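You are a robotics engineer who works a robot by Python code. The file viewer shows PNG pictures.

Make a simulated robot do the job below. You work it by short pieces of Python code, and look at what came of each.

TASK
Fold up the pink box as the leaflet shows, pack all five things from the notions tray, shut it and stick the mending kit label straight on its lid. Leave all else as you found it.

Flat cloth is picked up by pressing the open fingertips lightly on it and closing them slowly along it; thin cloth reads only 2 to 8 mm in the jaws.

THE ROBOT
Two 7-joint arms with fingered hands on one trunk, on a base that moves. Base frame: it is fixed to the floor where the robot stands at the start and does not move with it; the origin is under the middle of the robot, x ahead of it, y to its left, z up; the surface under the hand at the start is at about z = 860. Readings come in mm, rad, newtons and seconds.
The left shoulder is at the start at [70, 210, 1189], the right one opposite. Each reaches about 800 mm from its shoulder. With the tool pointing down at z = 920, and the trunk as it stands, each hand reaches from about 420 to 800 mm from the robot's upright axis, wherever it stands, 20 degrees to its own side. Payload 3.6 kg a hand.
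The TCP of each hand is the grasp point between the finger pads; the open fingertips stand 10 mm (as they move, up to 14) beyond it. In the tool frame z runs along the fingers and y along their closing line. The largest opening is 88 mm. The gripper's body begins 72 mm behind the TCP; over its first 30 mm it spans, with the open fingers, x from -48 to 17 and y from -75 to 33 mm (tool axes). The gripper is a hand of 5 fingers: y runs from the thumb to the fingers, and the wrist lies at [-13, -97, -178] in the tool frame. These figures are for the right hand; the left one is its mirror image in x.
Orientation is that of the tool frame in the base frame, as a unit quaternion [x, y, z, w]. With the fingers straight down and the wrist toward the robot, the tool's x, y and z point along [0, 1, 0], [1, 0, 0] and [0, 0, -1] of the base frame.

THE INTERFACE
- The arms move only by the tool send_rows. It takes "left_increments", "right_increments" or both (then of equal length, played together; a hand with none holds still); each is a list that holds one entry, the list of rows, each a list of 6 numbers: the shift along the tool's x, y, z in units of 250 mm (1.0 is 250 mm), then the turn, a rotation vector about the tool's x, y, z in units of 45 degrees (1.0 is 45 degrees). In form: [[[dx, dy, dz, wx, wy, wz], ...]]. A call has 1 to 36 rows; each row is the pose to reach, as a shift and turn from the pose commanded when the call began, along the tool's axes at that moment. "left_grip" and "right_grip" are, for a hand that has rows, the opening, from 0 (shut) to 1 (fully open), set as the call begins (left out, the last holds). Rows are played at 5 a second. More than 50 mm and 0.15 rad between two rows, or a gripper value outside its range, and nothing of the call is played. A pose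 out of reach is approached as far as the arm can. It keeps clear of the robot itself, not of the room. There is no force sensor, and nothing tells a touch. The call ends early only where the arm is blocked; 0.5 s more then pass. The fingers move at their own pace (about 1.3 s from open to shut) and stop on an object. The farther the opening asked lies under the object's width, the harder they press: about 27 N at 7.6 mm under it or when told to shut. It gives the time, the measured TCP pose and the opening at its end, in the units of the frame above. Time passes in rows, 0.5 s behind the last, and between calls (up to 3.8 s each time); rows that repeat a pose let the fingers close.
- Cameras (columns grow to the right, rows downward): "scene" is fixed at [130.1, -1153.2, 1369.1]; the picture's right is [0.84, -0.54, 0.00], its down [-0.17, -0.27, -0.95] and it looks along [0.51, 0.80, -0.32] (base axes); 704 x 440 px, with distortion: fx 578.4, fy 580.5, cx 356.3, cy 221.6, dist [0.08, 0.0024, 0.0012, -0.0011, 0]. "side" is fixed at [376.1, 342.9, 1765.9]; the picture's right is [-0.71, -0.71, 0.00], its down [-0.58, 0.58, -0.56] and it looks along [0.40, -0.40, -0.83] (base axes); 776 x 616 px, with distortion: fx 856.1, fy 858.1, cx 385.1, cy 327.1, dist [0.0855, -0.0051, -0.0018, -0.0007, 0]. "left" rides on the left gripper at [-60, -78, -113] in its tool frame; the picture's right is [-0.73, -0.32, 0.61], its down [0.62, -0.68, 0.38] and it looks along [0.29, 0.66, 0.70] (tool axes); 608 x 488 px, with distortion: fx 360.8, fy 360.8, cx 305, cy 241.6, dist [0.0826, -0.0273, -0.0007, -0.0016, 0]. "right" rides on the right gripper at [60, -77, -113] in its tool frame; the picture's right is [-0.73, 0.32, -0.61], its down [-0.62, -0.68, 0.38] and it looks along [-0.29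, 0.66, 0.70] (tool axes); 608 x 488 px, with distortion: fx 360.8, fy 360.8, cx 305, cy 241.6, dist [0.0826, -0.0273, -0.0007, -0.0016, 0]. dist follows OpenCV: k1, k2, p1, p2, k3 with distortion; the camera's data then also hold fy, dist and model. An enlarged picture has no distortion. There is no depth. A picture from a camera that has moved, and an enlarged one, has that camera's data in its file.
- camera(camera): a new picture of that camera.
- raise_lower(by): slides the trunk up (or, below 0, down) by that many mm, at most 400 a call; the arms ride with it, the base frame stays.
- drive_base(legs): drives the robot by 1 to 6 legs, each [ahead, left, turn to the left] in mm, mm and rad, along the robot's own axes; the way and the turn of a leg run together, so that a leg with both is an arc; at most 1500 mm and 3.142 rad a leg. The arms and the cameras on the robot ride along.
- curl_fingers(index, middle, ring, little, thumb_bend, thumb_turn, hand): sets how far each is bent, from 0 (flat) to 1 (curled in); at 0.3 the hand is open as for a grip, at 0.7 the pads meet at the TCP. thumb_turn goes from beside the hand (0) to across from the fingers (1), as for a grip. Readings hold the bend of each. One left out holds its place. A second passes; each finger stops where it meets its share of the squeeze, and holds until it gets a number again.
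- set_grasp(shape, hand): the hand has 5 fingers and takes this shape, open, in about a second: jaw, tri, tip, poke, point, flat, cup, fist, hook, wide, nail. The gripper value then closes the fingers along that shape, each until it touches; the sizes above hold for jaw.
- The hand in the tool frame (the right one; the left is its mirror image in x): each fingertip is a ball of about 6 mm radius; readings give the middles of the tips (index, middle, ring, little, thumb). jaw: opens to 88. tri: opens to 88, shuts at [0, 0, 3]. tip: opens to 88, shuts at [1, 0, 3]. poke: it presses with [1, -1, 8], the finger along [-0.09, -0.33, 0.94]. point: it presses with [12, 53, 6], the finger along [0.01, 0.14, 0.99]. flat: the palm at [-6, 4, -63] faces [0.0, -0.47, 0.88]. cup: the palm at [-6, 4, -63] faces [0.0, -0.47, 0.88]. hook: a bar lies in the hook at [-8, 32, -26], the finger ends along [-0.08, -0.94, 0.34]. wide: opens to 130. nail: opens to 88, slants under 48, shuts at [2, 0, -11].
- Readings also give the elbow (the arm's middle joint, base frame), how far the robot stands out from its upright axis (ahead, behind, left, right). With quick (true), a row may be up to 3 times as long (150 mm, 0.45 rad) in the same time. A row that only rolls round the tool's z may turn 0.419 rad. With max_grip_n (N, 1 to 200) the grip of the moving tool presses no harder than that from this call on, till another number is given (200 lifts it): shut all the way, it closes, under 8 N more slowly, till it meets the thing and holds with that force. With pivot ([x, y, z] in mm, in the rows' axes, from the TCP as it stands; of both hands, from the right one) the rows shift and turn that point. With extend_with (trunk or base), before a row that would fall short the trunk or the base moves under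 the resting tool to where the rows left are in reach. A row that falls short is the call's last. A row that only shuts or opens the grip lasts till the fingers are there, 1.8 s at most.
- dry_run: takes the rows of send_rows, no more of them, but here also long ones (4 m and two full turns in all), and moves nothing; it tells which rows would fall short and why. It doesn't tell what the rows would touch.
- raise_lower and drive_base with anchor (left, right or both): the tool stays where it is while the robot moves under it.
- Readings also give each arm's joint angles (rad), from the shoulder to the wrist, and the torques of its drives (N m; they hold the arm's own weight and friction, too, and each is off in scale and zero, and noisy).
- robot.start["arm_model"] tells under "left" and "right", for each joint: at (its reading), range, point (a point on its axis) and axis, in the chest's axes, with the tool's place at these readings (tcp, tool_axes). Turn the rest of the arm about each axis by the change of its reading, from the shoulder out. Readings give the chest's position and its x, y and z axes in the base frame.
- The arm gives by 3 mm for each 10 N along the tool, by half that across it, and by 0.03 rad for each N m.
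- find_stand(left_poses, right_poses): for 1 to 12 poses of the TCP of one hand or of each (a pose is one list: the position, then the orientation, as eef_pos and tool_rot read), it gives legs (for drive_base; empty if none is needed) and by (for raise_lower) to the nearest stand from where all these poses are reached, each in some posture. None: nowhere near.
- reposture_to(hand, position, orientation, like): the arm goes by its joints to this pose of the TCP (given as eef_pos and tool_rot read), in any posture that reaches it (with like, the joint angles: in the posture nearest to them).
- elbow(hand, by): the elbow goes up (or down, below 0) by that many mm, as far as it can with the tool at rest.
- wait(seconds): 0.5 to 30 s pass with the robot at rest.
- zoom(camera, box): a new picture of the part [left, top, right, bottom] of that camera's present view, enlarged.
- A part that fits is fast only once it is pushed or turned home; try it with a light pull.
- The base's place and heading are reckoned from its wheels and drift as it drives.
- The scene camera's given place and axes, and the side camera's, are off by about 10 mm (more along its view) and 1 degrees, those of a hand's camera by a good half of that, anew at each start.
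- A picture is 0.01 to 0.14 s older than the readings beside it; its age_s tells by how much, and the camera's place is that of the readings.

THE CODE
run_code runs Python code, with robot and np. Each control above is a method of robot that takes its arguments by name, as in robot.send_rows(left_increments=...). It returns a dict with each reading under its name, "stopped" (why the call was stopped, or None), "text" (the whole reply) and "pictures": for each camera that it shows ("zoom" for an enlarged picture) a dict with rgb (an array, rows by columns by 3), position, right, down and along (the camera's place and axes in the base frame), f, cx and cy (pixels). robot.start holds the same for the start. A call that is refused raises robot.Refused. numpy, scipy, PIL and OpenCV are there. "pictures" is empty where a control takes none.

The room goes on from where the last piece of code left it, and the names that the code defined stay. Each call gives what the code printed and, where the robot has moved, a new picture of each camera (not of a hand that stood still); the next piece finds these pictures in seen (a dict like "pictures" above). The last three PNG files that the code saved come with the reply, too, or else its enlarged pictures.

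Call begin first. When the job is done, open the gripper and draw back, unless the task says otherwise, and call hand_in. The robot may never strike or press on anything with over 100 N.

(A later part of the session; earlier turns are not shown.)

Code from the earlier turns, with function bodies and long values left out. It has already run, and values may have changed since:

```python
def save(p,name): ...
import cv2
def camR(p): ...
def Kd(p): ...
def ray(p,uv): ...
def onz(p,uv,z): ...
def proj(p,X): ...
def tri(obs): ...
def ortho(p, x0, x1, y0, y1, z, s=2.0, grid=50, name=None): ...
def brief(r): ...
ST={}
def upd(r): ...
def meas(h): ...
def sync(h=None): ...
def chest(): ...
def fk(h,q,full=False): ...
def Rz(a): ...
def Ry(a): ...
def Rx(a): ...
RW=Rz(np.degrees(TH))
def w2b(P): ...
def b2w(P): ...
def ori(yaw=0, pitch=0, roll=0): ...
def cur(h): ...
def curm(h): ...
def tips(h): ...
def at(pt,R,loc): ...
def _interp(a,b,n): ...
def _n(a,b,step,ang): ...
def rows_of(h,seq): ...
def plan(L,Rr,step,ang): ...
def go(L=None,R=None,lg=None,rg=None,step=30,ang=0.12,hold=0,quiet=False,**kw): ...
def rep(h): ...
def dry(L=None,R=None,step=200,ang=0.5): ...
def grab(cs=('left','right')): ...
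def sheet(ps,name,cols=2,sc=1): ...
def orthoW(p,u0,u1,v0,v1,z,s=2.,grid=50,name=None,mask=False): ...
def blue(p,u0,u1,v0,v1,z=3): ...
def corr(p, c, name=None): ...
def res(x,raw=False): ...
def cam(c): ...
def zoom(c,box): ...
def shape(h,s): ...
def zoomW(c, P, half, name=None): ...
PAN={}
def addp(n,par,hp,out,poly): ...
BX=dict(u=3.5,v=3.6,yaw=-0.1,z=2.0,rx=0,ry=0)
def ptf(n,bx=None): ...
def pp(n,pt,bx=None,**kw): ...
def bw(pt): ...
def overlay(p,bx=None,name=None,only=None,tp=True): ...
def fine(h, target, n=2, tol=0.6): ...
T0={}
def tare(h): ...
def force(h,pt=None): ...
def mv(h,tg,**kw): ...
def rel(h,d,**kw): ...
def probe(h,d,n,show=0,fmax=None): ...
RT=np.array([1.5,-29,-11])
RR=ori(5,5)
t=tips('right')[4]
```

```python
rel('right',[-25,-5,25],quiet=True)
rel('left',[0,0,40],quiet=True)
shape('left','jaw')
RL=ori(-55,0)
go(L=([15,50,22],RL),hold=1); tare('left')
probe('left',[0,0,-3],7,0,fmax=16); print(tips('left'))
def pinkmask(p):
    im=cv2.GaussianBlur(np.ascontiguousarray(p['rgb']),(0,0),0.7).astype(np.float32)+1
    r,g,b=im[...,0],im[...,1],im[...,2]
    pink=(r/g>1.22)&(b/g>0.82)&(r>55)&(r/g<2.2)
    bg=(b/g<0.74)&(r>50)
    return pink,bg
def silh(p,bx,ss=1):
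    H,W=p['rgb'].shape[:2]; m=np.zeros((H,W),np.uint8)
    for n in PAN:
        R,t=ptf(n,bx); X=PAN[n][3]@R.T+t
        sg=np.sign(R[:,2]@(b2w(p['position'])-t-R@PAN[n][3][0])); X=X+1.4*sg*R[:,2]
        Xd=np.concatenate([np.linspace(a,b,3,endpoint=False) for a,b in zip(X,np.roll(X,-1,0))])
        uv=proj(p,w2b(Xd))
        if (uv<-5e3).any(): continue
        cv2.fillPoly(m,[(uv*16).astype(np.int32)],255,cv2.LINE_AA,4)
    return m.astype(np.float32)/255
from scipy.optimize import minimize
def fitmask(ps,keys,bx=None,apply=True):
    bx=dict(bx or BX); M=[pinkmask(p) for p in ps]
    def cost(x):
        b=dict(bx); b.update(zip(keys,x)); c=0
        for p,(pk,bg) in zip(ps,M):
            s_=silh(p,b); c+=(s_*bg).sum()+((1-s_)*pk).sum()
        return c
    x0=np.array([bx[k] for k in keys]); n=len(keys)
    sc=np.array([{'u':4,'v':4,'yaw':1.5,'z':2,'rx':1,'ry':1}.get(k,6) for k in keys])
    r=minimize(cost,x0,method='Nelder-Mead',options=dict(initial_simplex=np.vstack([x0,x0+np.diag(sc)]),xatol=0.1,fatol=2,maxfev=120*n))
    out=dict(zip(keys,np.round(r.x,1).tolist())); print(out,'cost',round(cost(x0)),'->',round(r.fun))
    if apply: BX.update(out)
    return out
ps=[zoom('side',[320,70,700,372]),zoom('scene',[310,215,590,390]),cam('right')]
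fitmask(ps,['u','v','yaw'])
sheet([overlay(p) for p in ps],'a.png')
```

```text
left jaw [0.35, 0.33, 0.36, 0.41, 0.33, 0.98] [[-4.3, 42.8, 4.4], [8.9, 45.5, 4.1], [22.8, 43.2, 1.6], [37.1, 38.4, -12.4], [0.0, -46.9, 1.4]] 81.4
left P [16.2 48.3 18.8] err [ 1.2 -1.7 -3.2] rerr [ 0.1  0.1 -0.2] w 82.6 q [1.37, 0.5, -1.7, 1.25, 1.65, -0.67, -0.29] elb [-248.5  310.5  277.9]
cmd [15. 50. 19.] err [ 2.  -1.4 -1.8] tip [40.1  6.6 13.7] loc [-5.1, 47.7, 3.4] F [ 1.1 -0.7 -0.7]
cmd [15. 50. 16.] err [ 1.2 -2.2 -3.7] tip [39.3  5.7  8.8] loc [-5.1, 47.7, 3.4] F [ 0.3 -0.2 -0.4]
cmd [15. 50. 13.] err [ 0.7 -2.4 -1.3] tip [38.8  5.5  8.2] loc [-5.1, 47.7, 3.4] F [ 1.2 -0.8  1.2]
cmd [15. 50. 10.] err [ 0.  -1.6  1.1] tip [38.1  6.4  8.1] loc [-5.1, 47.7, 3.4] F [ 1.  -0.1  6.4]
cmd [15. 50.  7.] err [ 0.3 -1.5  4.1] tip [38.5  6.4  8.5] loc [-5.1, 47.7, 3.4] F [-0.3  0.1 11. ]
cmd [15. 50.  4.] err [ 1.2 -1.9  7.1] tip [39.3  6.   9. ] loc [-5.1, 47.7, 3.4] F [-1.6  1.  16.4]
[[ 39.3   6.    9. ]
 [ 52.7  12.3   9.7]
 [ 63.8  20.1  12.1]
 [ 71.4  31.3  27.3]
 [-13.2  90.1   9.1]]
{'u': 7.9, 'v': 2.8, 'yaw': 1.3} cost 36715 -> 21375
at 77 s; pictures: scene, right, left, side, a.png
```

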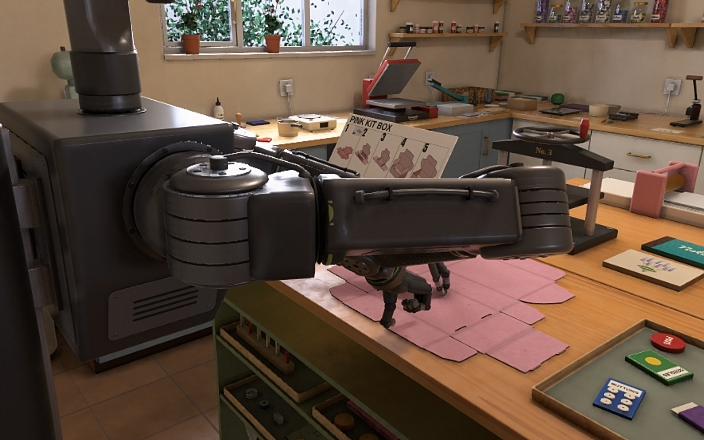

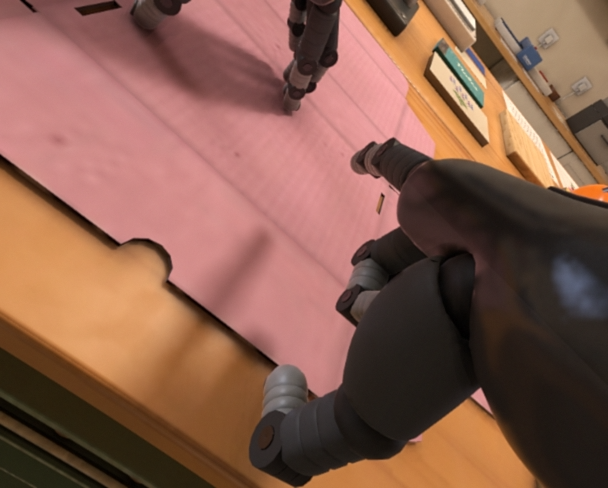

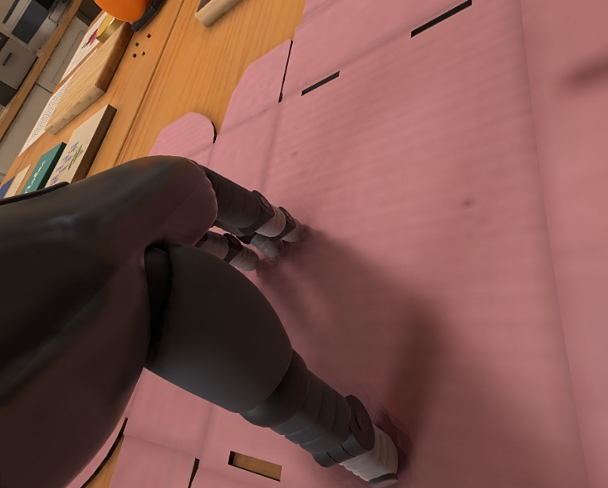

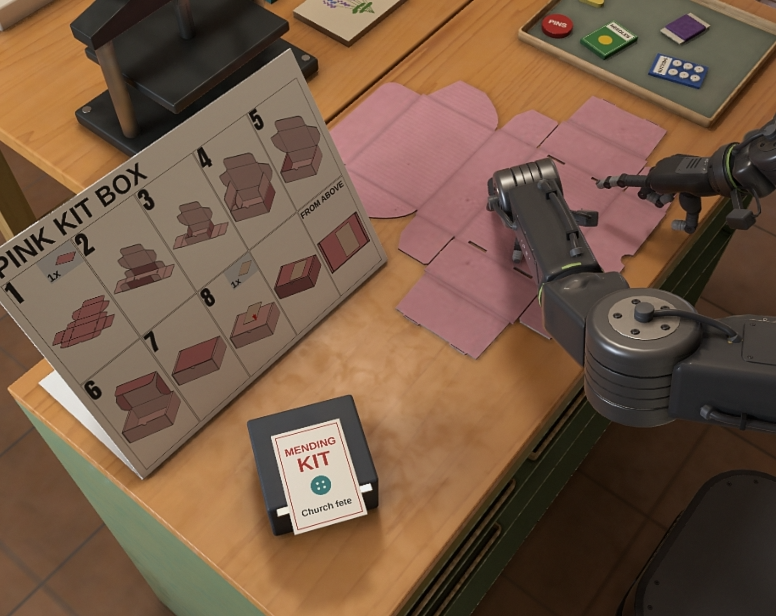

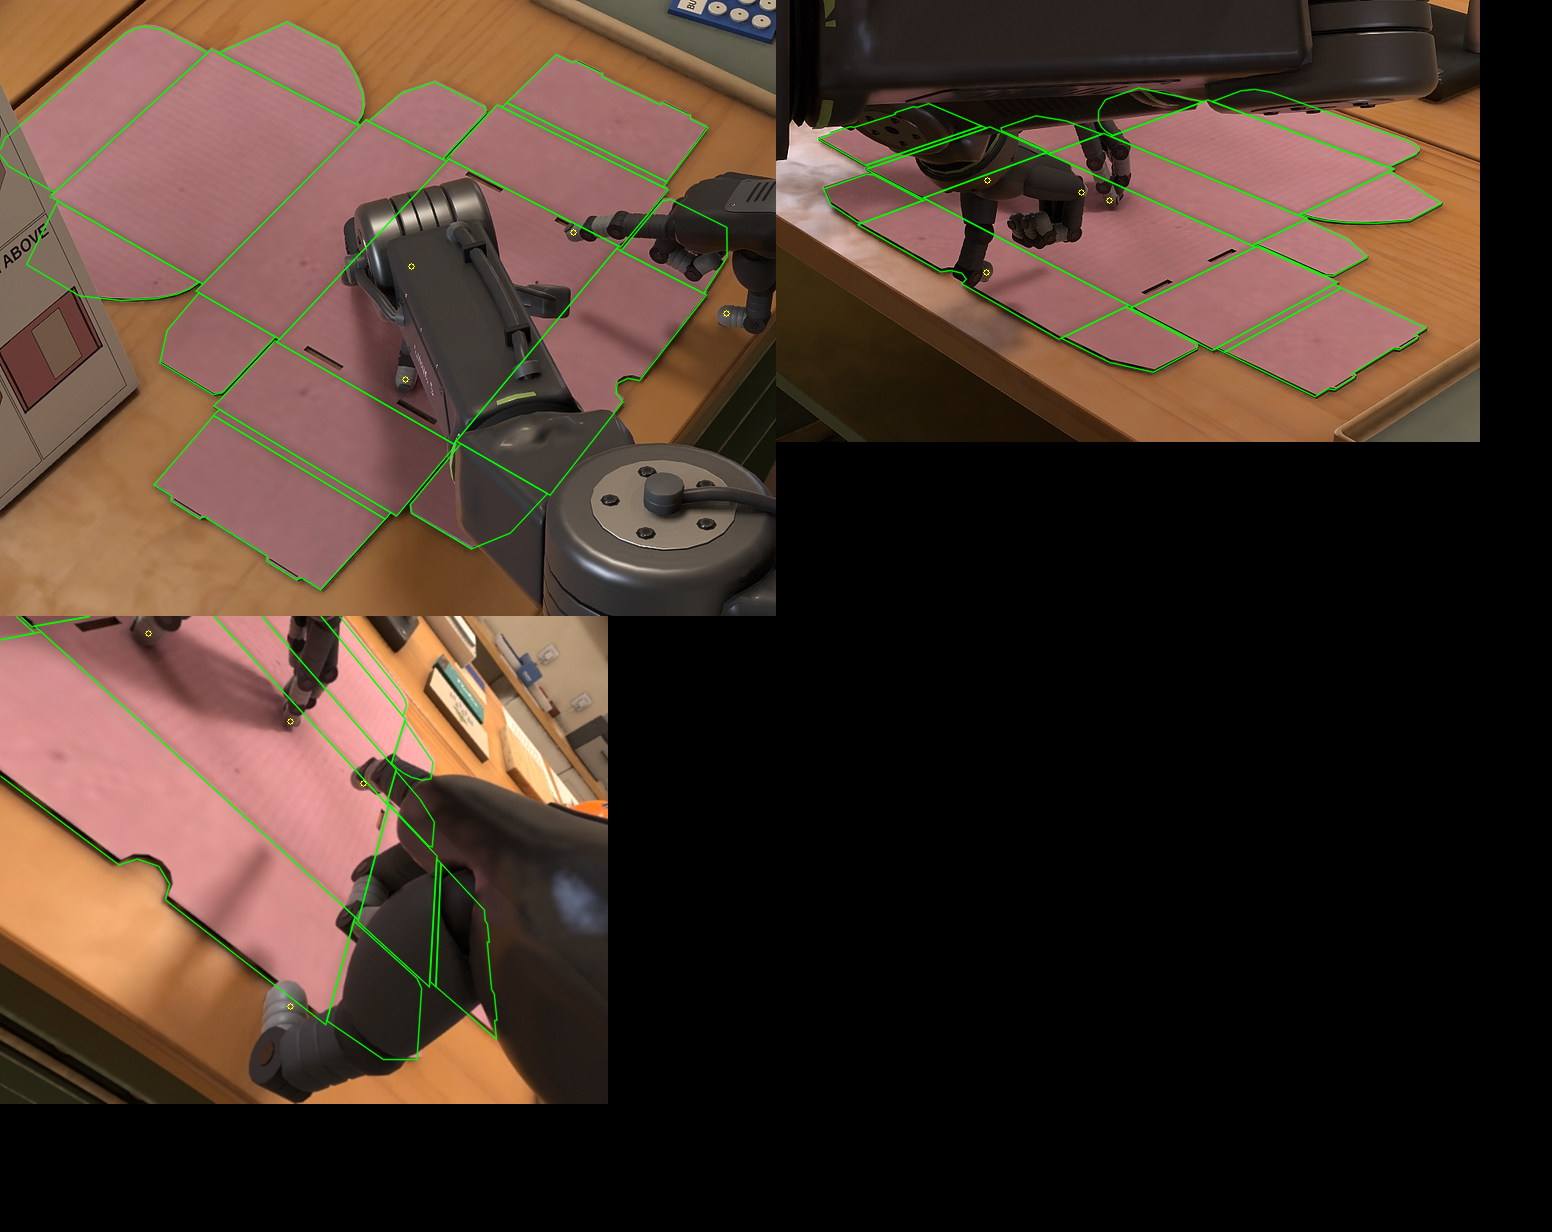

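```python
rel('left',[0,0,1],quiet=True)
RR=ori(5,5); RT=np.array([1.2,-29.3,-11])
E=bw([-139,-45,0]); print(E)
go(R=[at(E+[-14,0,30],RR,RT),at(E+[-14,0,12],RR,RT)],hold=1); tare('right')
probe('right',[0,0,-2],5,4,fmax=1.8)
probe('right',[2.5,0,0],7,4,fmax=7)
for k in range(5):
    probe('right',[0.3+0.25*k,0,4],1,4)
t=tips('right')[4]
za=zoomW('scene',t,70,'a.png')
```

```text
[-130.   -45.3    0. ]
right P [-111.4  -42.5    4.6] err [2.5 1.4 1. ] rerr [-0.1  0.2 -0.1] w 95.6 q [1.52, 0.39, -2.07, 1.95, 0.52, -1.22, 1.87] elb [-237.3 -323.7  303.9]
cmd [-113.9  -43.9    1.6] err [2.4 0.6 0. ] tip [-142.   -45.2    9.9] loc [0.7, -29.7, -10.8] F [ 0.3  0.3 -0.1]
cmd [-113.9  -43.9   -0.4] err [ 3.1  0.7 -0.1] tip [-141.3  -45.1    7.8] loc [0.7, -29.7, -10.8] F [ 0.9  0.3 -1.3]
cmd [-113.9  -43.9   -2.4] err [ 2.5 -1.1 -0.1] tip [-141.9  -46.9    5.8] loc [0.7, -29.7, -10.8] F [ 1.2  1.2 -0.8]
cmd [-113.9  -43.9   -4.4] err [ 2.3 -0.9  1.4] tip [-141.6  -47.8    6.8] loc [-0.4, -29.3, -12.2] F [0.4 1.  4.4]
cmd [-111.4  -43.9   -4.4] err [0.9 0.6 2.4] tip [-140.8  -45.8    6.3] loc [0.1, -29.6, -10.7] F [-3.  -1.6  7.5]
cmd [-108.9  -43.9   -4.4] err [ 0.1 -0.4  4. ] tip [-139.1  -46.8    7.9] loc [0.1, -29.6, -10.7] F [-2.6 -0.5  6.6]
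cmd [-106.4  -43.9   -4.4] err [0.3 0.4 2.8] tip [-136.4  -45.9    6.7] loc [0.1, -29.6, -10.7] F [-3.3 -1.6  9.3]
cmd [-103.9  -43.9   -4.4] err [0.2 0.  2.1] tip [-134.   -46.4    6. ] loc [0.1, -29.6, -10.7] F [-3.5 -0.   6.6]
cmd [-101.4  -43.9   -4.4] err [-0.1  0.7  2.1] tip [-132.   -45.1    6.2] loc [0.7, -29.8, -10.9] F [-3.7  0.   4. ]
cmd [-98.9 -43.9  -4.4] err [-2.1  1.   2.9] tip [-132.1  -46.     7.2] loc [-0.5, -30.5, -11.1] F [-7.5 -1.5  6.7]
cmd [-98.6 -43.9  -0.4] err [ 0.6 -0.2  0.2] tip [-129.2  -47.3    8.4] loc [-0.5, -30.5, -11.1] F [-4.7 -0.4 -0.8]
cmd [-98.1 -43.9   3.6] err [-0.9 -0.7 -1.4] tip [-130.8  -45.7    9.8] loc [1.6, -31.0, -10.2] F [-4.1 -0.5 -2.2]
cmd [-97.3 -43.9   7.6] err [ 0.  -0.1  0.2] tip [-129.9  -46.6   14.9] loc [0.2, -32.1, -9.9] F [-5.1 -1.1 -2.2]
cmd [-96.2 -43.9  11.6] err [-1.8 -0.4 -1.9] tip [-130.4  -45.4   16.4] loc [1.7, -31.7, -9.4] F [-3.5  0.2 -3.2]
cmd [-94.9 -43.9  15.6] err [ 2.  -1.6 -1.6] tip [-122.3  -47.9   22.4] loc [0.1, -28.6, -10.9] F [ 0.5 -0.3 -1.7]
at 91 s; pictures: scene, right, left, side, a.png
```

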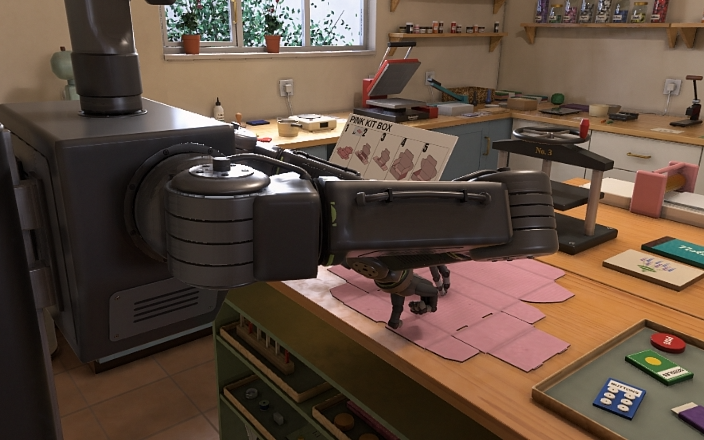

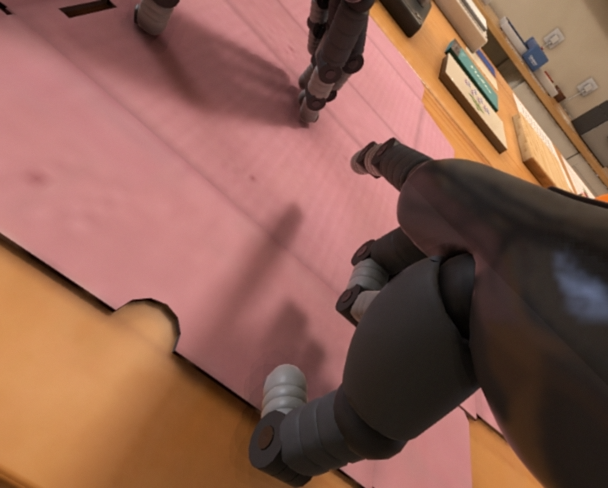

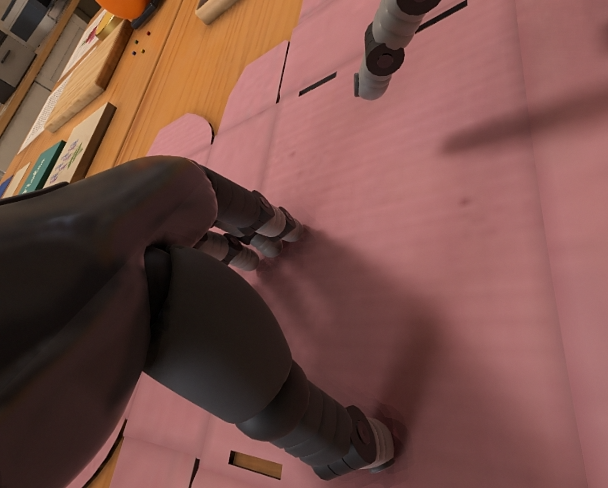

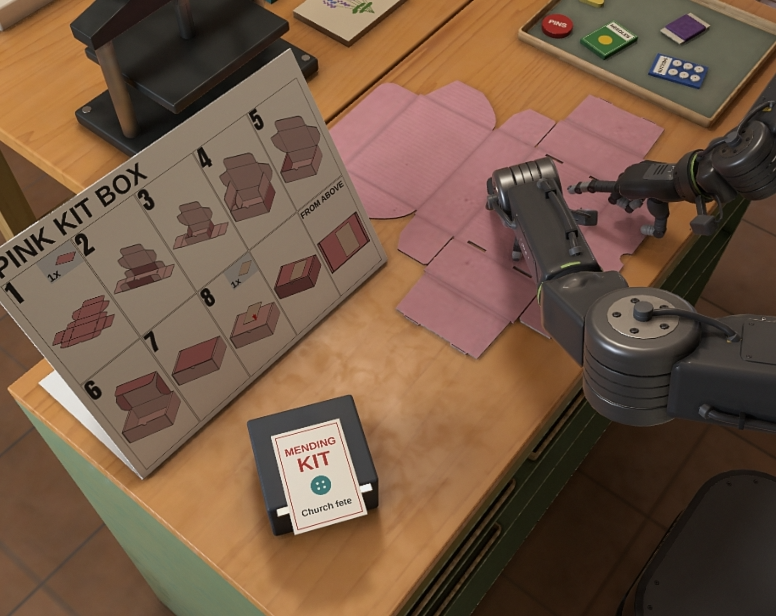

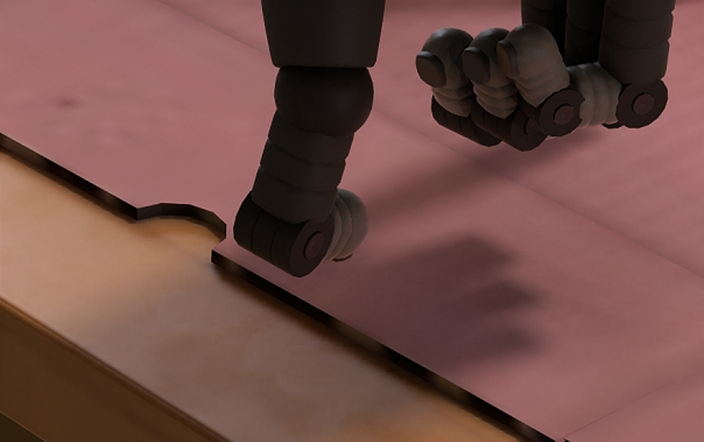

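```python
rel('right',[-25,0,10],quiet=True)
ps=[zoom('side',[320,70,700,372]),zoom('scene',[310,215,590,390]),cam('right')]
fitmask(ps,['u','v','yaw','F'])
za=zoomW('scene',pp('F',[-139,-80,0]),70)
sheet([overlay(ps[1]),za],'a.png')
```

```text
{'u': 9.7, 'v': 2.0, 'yaw': 2.0, 'F': -0.6} cost 26425 -> 21828
at 96 s; pictures: scene, right, side, a.png
```

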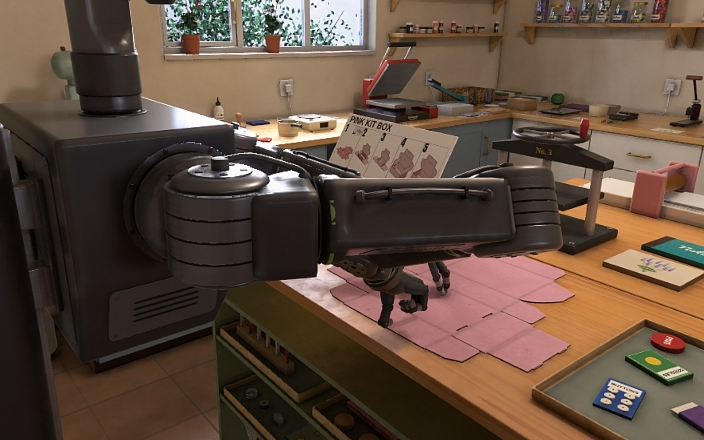

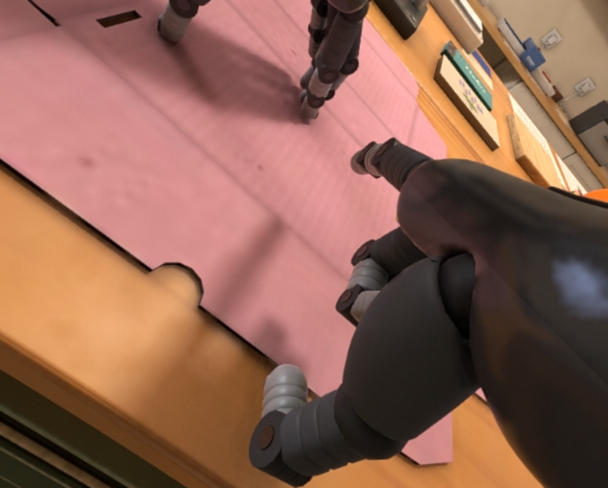

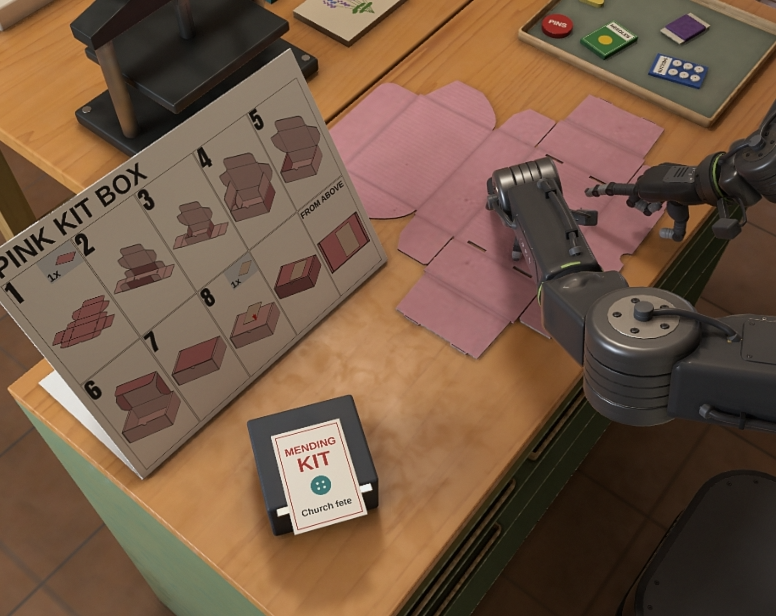

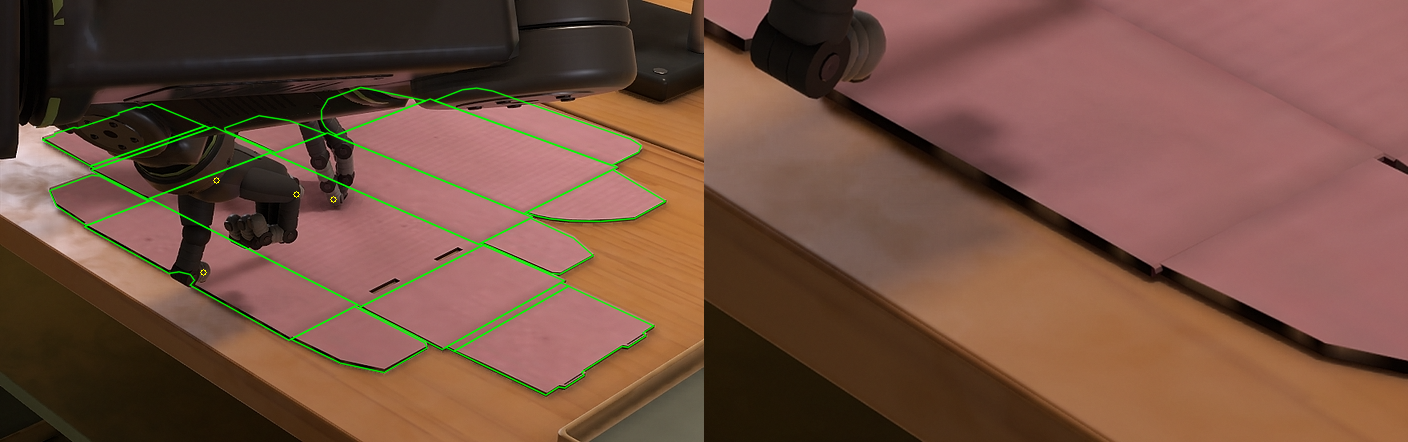

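```python
BX['F']=0
rel('left',[0,0,-4],quiet=True); print('left F',force('left'))
RR=ori(5,-3)
E=bw([-139,-40,0]); print(E)
go(R=[at(E+[-12,0,25],RR,RT),at(E+[-12,0,10],RR,RT)],hold=1); tare('right')
probe('right',[0,0,-1.5],5,4,fmax=1.8)
rel('right',[5,0,0],quiet=True)
probe('right',[2.5,0,0],7,4,fmax=8)
P,R=cur('right'); C0=P+R@RT; print(C0,tips('right'))
H=bw([-69.5,-40,0]); H[2]=2; r0=np.linalg.norm((C0-H)[[0,2]]); a0=np.degrees(np.arctan2(C0[2]-H[2],H[0]-C0[0])); print(r0,a0)
def arcF(a,r,v): return np.array([H[0]-r*np.cos(np.radians(a)),v,H[2]+r*np.sin(np.radians(a))])
seq=[at(arcF(a0+da,r0,C0[1]),ori(5,p),RT) for da,p in [(1,4),(2.5,11),(4.5,18),(7,24),(11,28),(16,28),(22,28),(28,28),(35,28)]]
go(R=seq,step=50,ang=0.14,hold=1)
print(tips('right')[4],force('right',tips('right')[4]))
za=zoomW('scene',tips('right')[4],100,'a.png')
```

```text
left F [ 1.   1.4 22.9]
[-127.8  -42.8    0. ]
right P [-111.5  -41.3   -2. ] err [-0.4  0.2  0.5] rerr [-0.2 -0.1 -0. ] w 95.8 q [1.51, 0.38, -2.02, 1.87, 0.71, -1.15, 1.73] elb [-232.4 -322.1  305.4]
cmd [-111.1  -41.5   -4. ] err [ 0.3 -0.9 -0.1] tip [-138.8  -44.7    8.1] loc [0.1, -28.6, -10.9] F [ 0.1 -0.9 -0.6]
cmd [-111.1  -41.5   -5.5] err [-1.   1.1 -0.6] tip [-140.1  -42.7    6.2] loc [0.1, -28.6, -10.9] F [-0.9 -0.9  1.2]
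cmd [-111.1  -41.5   -7. ] err [-0.5  1.   0.8] tip [-139.5  -42.7    6.2] loc [0.1, -28.6, -10.9] F [-3.4 -1.3  6.4]
cmd [-103.6  -41.5   -7. ] err [-0.8  0.1  1.2] tip [-132.4  -43.6    6.6] loc [0.1, -28.6, -10.9] F [-3.6 -1.2  6.5]
cmd [-101.1  -41.5   -7. ] err [-1.2  0.2  1.9] tip [-130.2  -43.5    7.3] loc [0.1, -28.6, -10.9] F [-3.8 -1.2  6.5]
cmd [-98.6 -41.5  -7. ] err [-0.5  0.2  1.9] tip [-128.5  -43.9    7.3] loc [0.0, -30.1, -10.9] F [-4.6 -0.2  3.5]
cmd [-96.1 -41.5  -7. ] err [-2.2  0.6  0.5] tip [-128.8  -44.     5.2] loc [-0.5, -31.1, -10.0] F [-9.  -2.9  7.8]
[-124.8  -42.8    5.5] [[ -17.9  -24.2   10.3]
 [ -99.2  -48.7   33.6]
 [ -99.9  -61.8   39.7]
 [ -99.9  -71.6   46.1]
 [-128.8  -44.     5.2]]
66.549762599252 3.014703291411911
right P [-78.6 -42.3  48. ] err [ 1.2 -1.   1. ] rerr [-0.2 -0.  -0.1] w 95.6 q [1.7, 0.24, -2.34, 2.01, 0.2, -1.39, 2.28] elb [-222.9 -285.4  353.8]
[-109.2  -45.5   43.6] [-2.3  0.5  1.7]
at 108 s; pictures: scene, right, side, a.png
```

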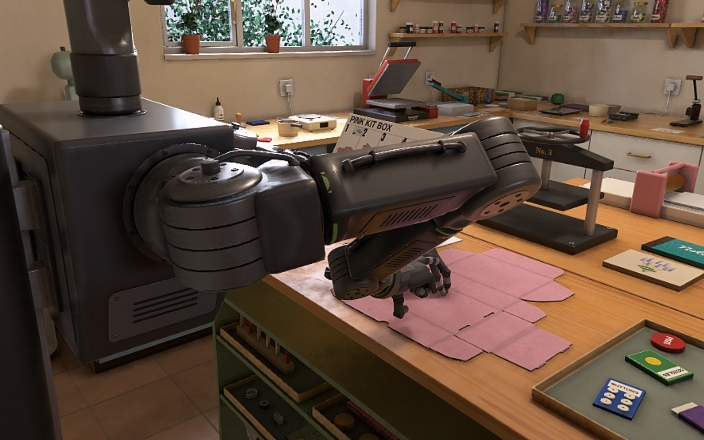

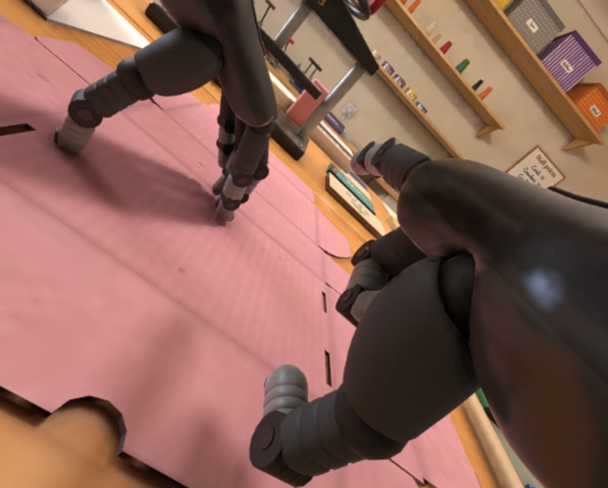

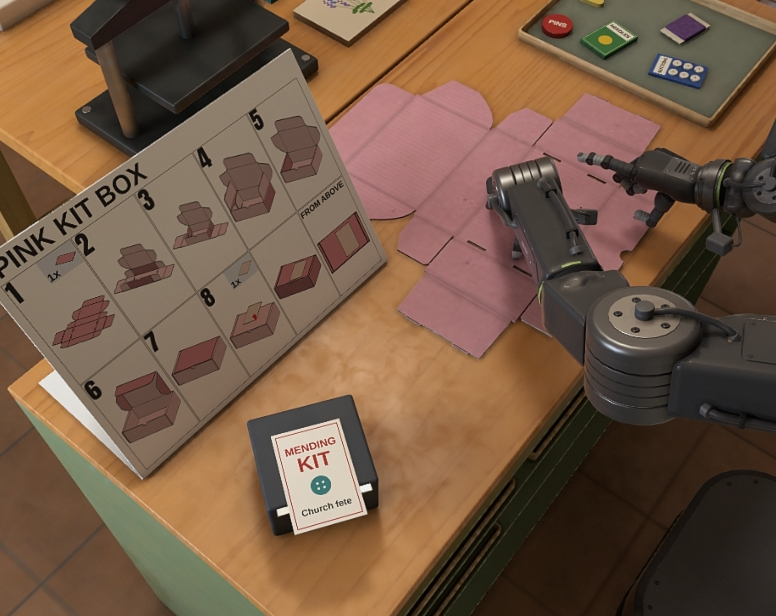

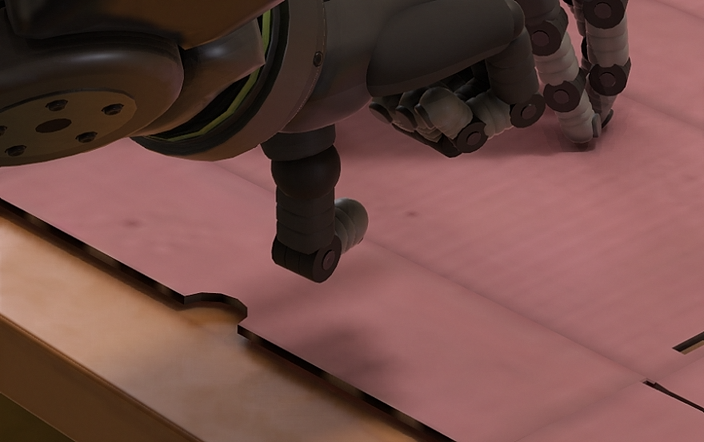

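```python
go(R=([-110,-170,110],ori(25,10)))
rel('left',[0,0,5],quiet=True); print(force('left'))
def views(): return [zoom('side',[320,70,776,432]),zoom('scene',[290,215,590,403])]
ps=views()+[cam('right')]
fitmask(ps,['u','v','yaw'])
def dragto(h,u,v,yaw,step=12):
    P,R=cur(h); c=np.array([BX['u'],BX['v'],0]); D=Rz(yaw-BX['yaw'])
    ok=mv(h,(D@(P-c)+[u,v,0],D@R),step=step,hold=1)
    BX.update(u=u,v=v,yaw=yaw); return ok
dragto('left',-75,0,0)
ps=views()+[cam('right')]
fitmask(ps,['u','v','yaw'])
print(dry(R=at([-205,-45,-10],ori(30,10),RT)))
```

```text
right P [-109.5 -170.3  112.3] err [ 0.5 -0.3  2.3] rerr [ 0.1  0.2 -0.2] w 95.6 q [1.97, 0.96, -2.28, 2.23, 0.61, -0.7, 1.36] elb [-339.  -466.7  394.1]
[ 5.6 -1.6 13. ]
{'u': 12.3, 'v': 1.4, 'yaw': 2.9} cost 27348 -> 20164
left P [-65.2  45.6  10.4] err [ 4.7 -2.8  4.4] rerr [-0.7 -1.   0.5] w 78.9 q [1.42, 0.68, -1.84, 1.67, 1.34, -0.56, 0.09] elb [-271.7  357.1  287.9]
{'u': 5.6, 'v': 1.5, 'yaw': 3.2} cost 185891 -> 21875
every row is in reach
right fingertips at the last pose, as now bent (base frame): [[674.0, -377.0, 878.0], [615.0, -442.0, 882.0], [620.0, -455.0, 888.0], [624.0, -464.0, 893.0], [594.0, -448.0, 849.0]]
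at 119 s; pictures: scene, right, left, side, 182_zoom.png, 185_zoom.png, 186_zoom.png
```

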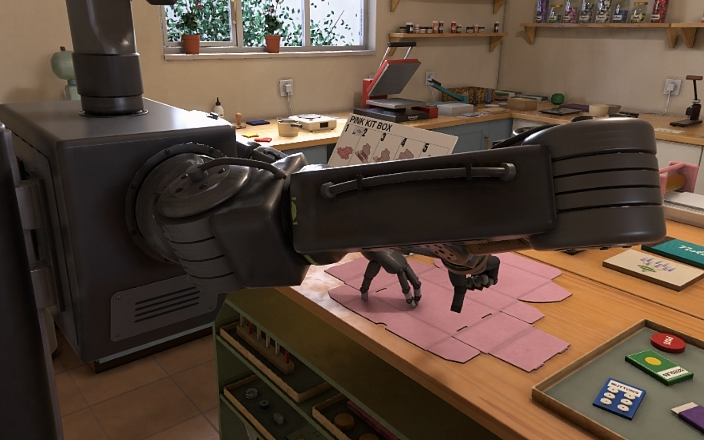

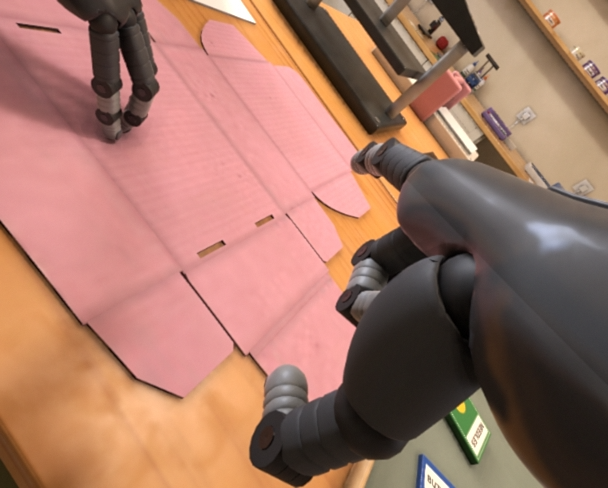

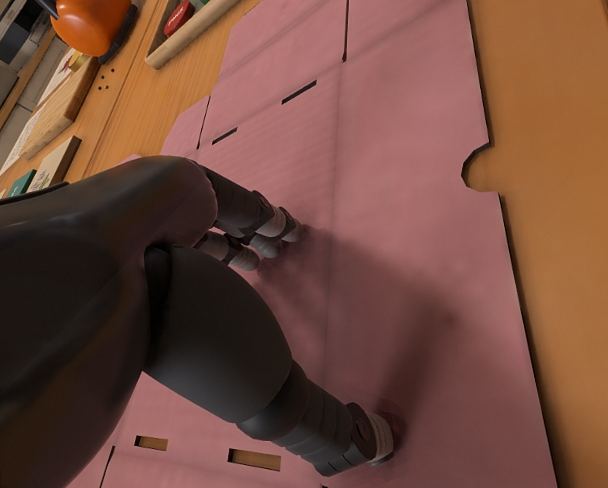

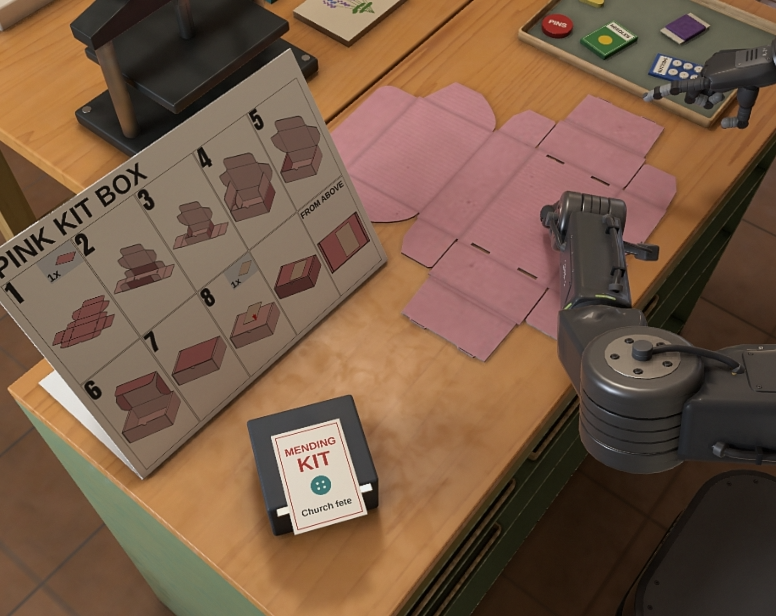

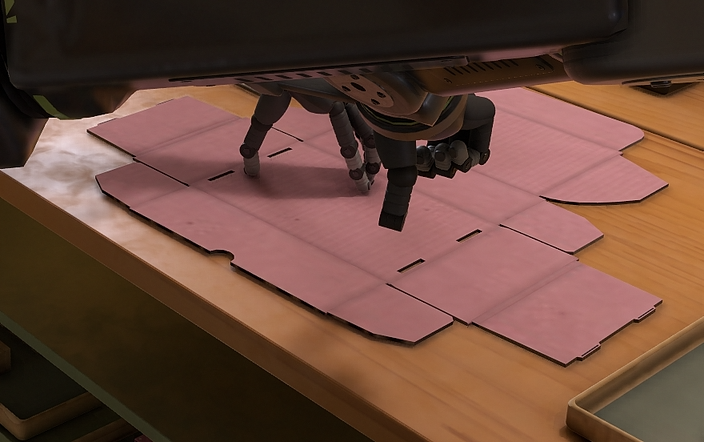

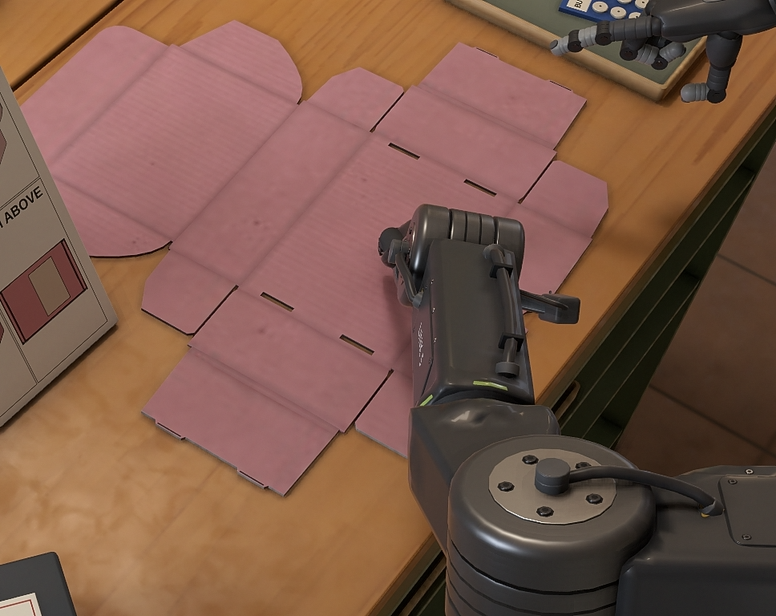

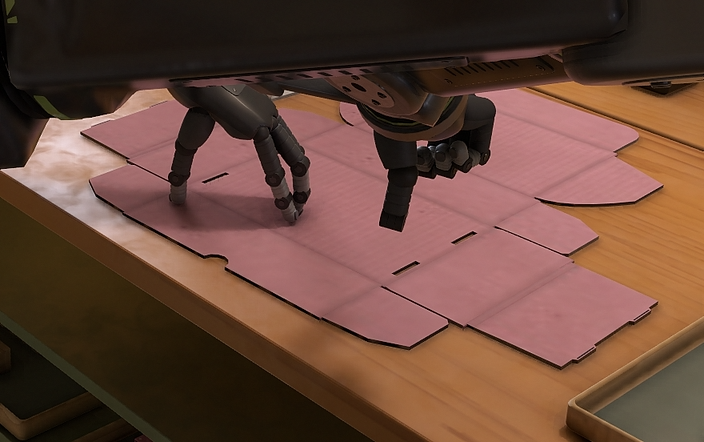

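```python
print(force('left'),tips('left'),ST['left_fingertips'])
t=tips('left')
za=zoomW('scene',t[0],35,'a.png'); zb=zoomW('right',t[0],35,'b.png'); zc=zoomW('left',t[4],25,'c.png')
```

```text
[ 8.1 -0.7 16.1] [[-43.7   2.7   7.9]
 [-31.6   8.8   8.2]
 [-18.8  15.7  11.2]
 [ -9.3  25.1  27.2]
 [-90.8  83.5   8.1]] [[-5.1, 47.7, 3.4], [8.4, 49.1, 3.2], [23.0, 50.2, 0.4], [36.2, 47.7, -15.6], [-1.2, -45.7, 1.4]]
at 121 s; pictures: a.png, b.png, c.png
```

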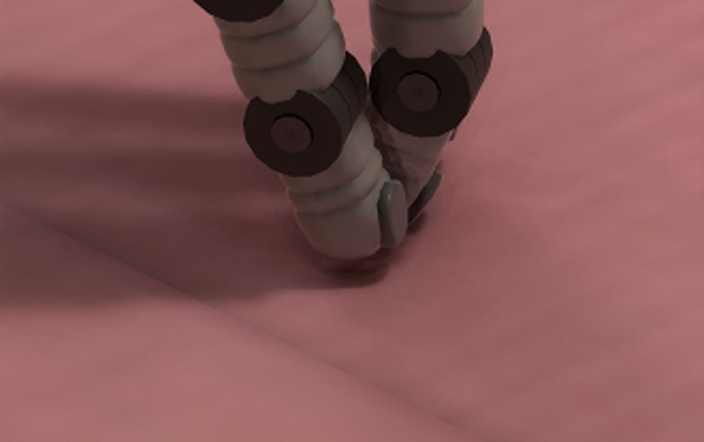

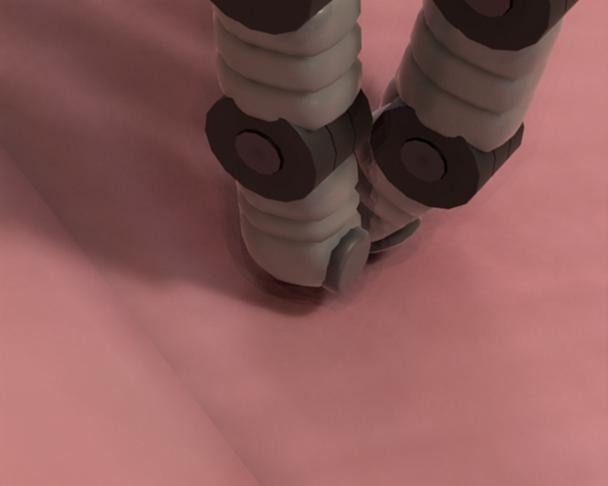

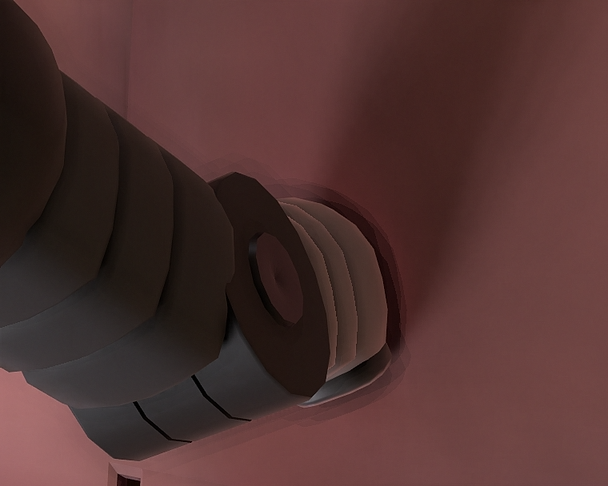

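```python
go(L=([-50,70,110],ori(-50,0)),R=([-110,-220,130],ori(25,10)))
ims=[]
for s_ in ['flat','cup','wide','point','hook','tri']:
    shape('left',s_); upd(robot.wait(seconds=0.7)); print('   ',ST['left_fingertips'],ST['left_bend'])
    ims.append(zoomW('right',curm('left')[0]+[0,0,40],120))
sheet(ims,'a.png',3,0.8)
```

```text
left P [-49.6  68.  108.2] err [ 0.4 -2.  -1.8] rerr [ 0.  -0.1 -0.3] w 86.0 q [1.61, 0.75, -1.78, 1.76, 1.44, -0.74, 0.19] elb [-281.5  377.7  340. ]
right P [-107.3 -221.4  129.6] err [ 2.7 -1.4 -0.4] rerr [ 0.1  0.2 -0.2] w 95.6 q [1.91, 1.18, -2.15, 2.22, 0.83, -0.68, 0.98] elb [-389.  -506.5  370.8]
left flat [0.03, 0.02, 0.03, 0.07, 0.32, 0.15] [[-10.3, 77.9, -16.9], [8.9, 86.7, -12.8], [27.2, 79.4, -17.8], [44.7, 60.0, -25.7], [-42.7, 43.1, -36.0]] 80.4
    [[-10.3, 81.7, -20.6], [8.4, 88.9, -16.2], [28.1, 82.2, -20.7], [45.5, 60.6, -26.7], [-33.4, 46.7, -38.5]] [0.0, 0.0, 0.0, 0.04, 0.32, 0.01]
left cup [0.0, 0.0, 0.0, 0.0, 0.7, 0.15] [[-16.5, 80.6, -21.3], [8.0, 93.0, -20.2], [31.1, 82.3, -20.2], [53.4, 63.4, -29.8], [-43.9, 35.2, -30.9]] 59.6
    [[-16.5, 80.6, -21.3], [8.0, 93.0, -20.2], [31.1, 82.3, -20.2], [54.0, 62.3, -32.6], [-45.9, 34.1, -29.2]] [0.0, 0.0, 0.0, 0.0, 0.76, 0.25]
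left wide [0.1, 0.13, 0.1, 0.0, 0.01, 0.87] [[-4.6, 71.3, -10.2], [9.0, 73.8, -11.7], [24.1, 72.8, -14.8], [40.1, 65.0, -32.0], [-4.1, -65.6, -7.9]] 99.0
    [[-4.7, 71.0, -13.1], [8.5, 71.9, -10.7], [23.1, 70.8, -14.3], [39.2, 65.8, -32.6], [-0.1, -70.9, -13.6]] [0.13, 0.15, 0.12, 0.0, 0.0, 1.0]
left point [0.26, 0.98, 0.97, 0.95, 0.96, 0.57] [[-12.5, 56.3, -0.9], [8.1, -5.2, -46.0], [20.8, -8.1, -49.7], [31.8, -8.7, -50.6], [-16.1, 28.4, -21.7]] 0.2
    [[-11.6, 53.4, -0.4], [8.0, -5.8, -47.9], [21.1, -8.0, -51.9], [30.9, -8.2, -55.9], [-14.6, 25.9, -21.9]] [0.28, 1.0, 1.0, 1.0, 0.99, 0.87]
left hook [0.56, 0.49, 0.55, 0.64, 0.35, 0.15] [[-6.4, 29.9, -12.4], [8.5, 32.8, -7.1], [24.5, 29.7, -12.5], [39.6, 20.8, -24.0], [-40.9, 41.0, -35.0]] 39.9
    [[-8.1, 27.7, -14.0], [8.2, 30.8, -9.5], [23.8, 27.0, -13.3], [39.1, 18.0, -25.8], [-40.9, 41.0, -35.0]] [0.59, 0.53, 0.58, 0.68, 0.74, 0.13]
left tri [0.32, 0.31, 0.93, 0.93, 0.33, 0.93] [[-6.4, 49.0, 2.6], [8.0, 48.6, 3.3], [20.9, -5.2, -43.9], [31.9, -7.3, -48.1], [-5.5, -45.4, 2.9]] 80.0
    [[-6.4, 49.0, 2.6], [7.6, 50.2, 2.8], [19.9, -6.1, -46.3], [30.4, -6.7, -51.5], [-1.0, -51.1, 0.8]] [0.32, 0.3, 0.95, 0.96, 0.35, 0.97]
at 137 s; pictures: scene, right, left, side, a.png
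```

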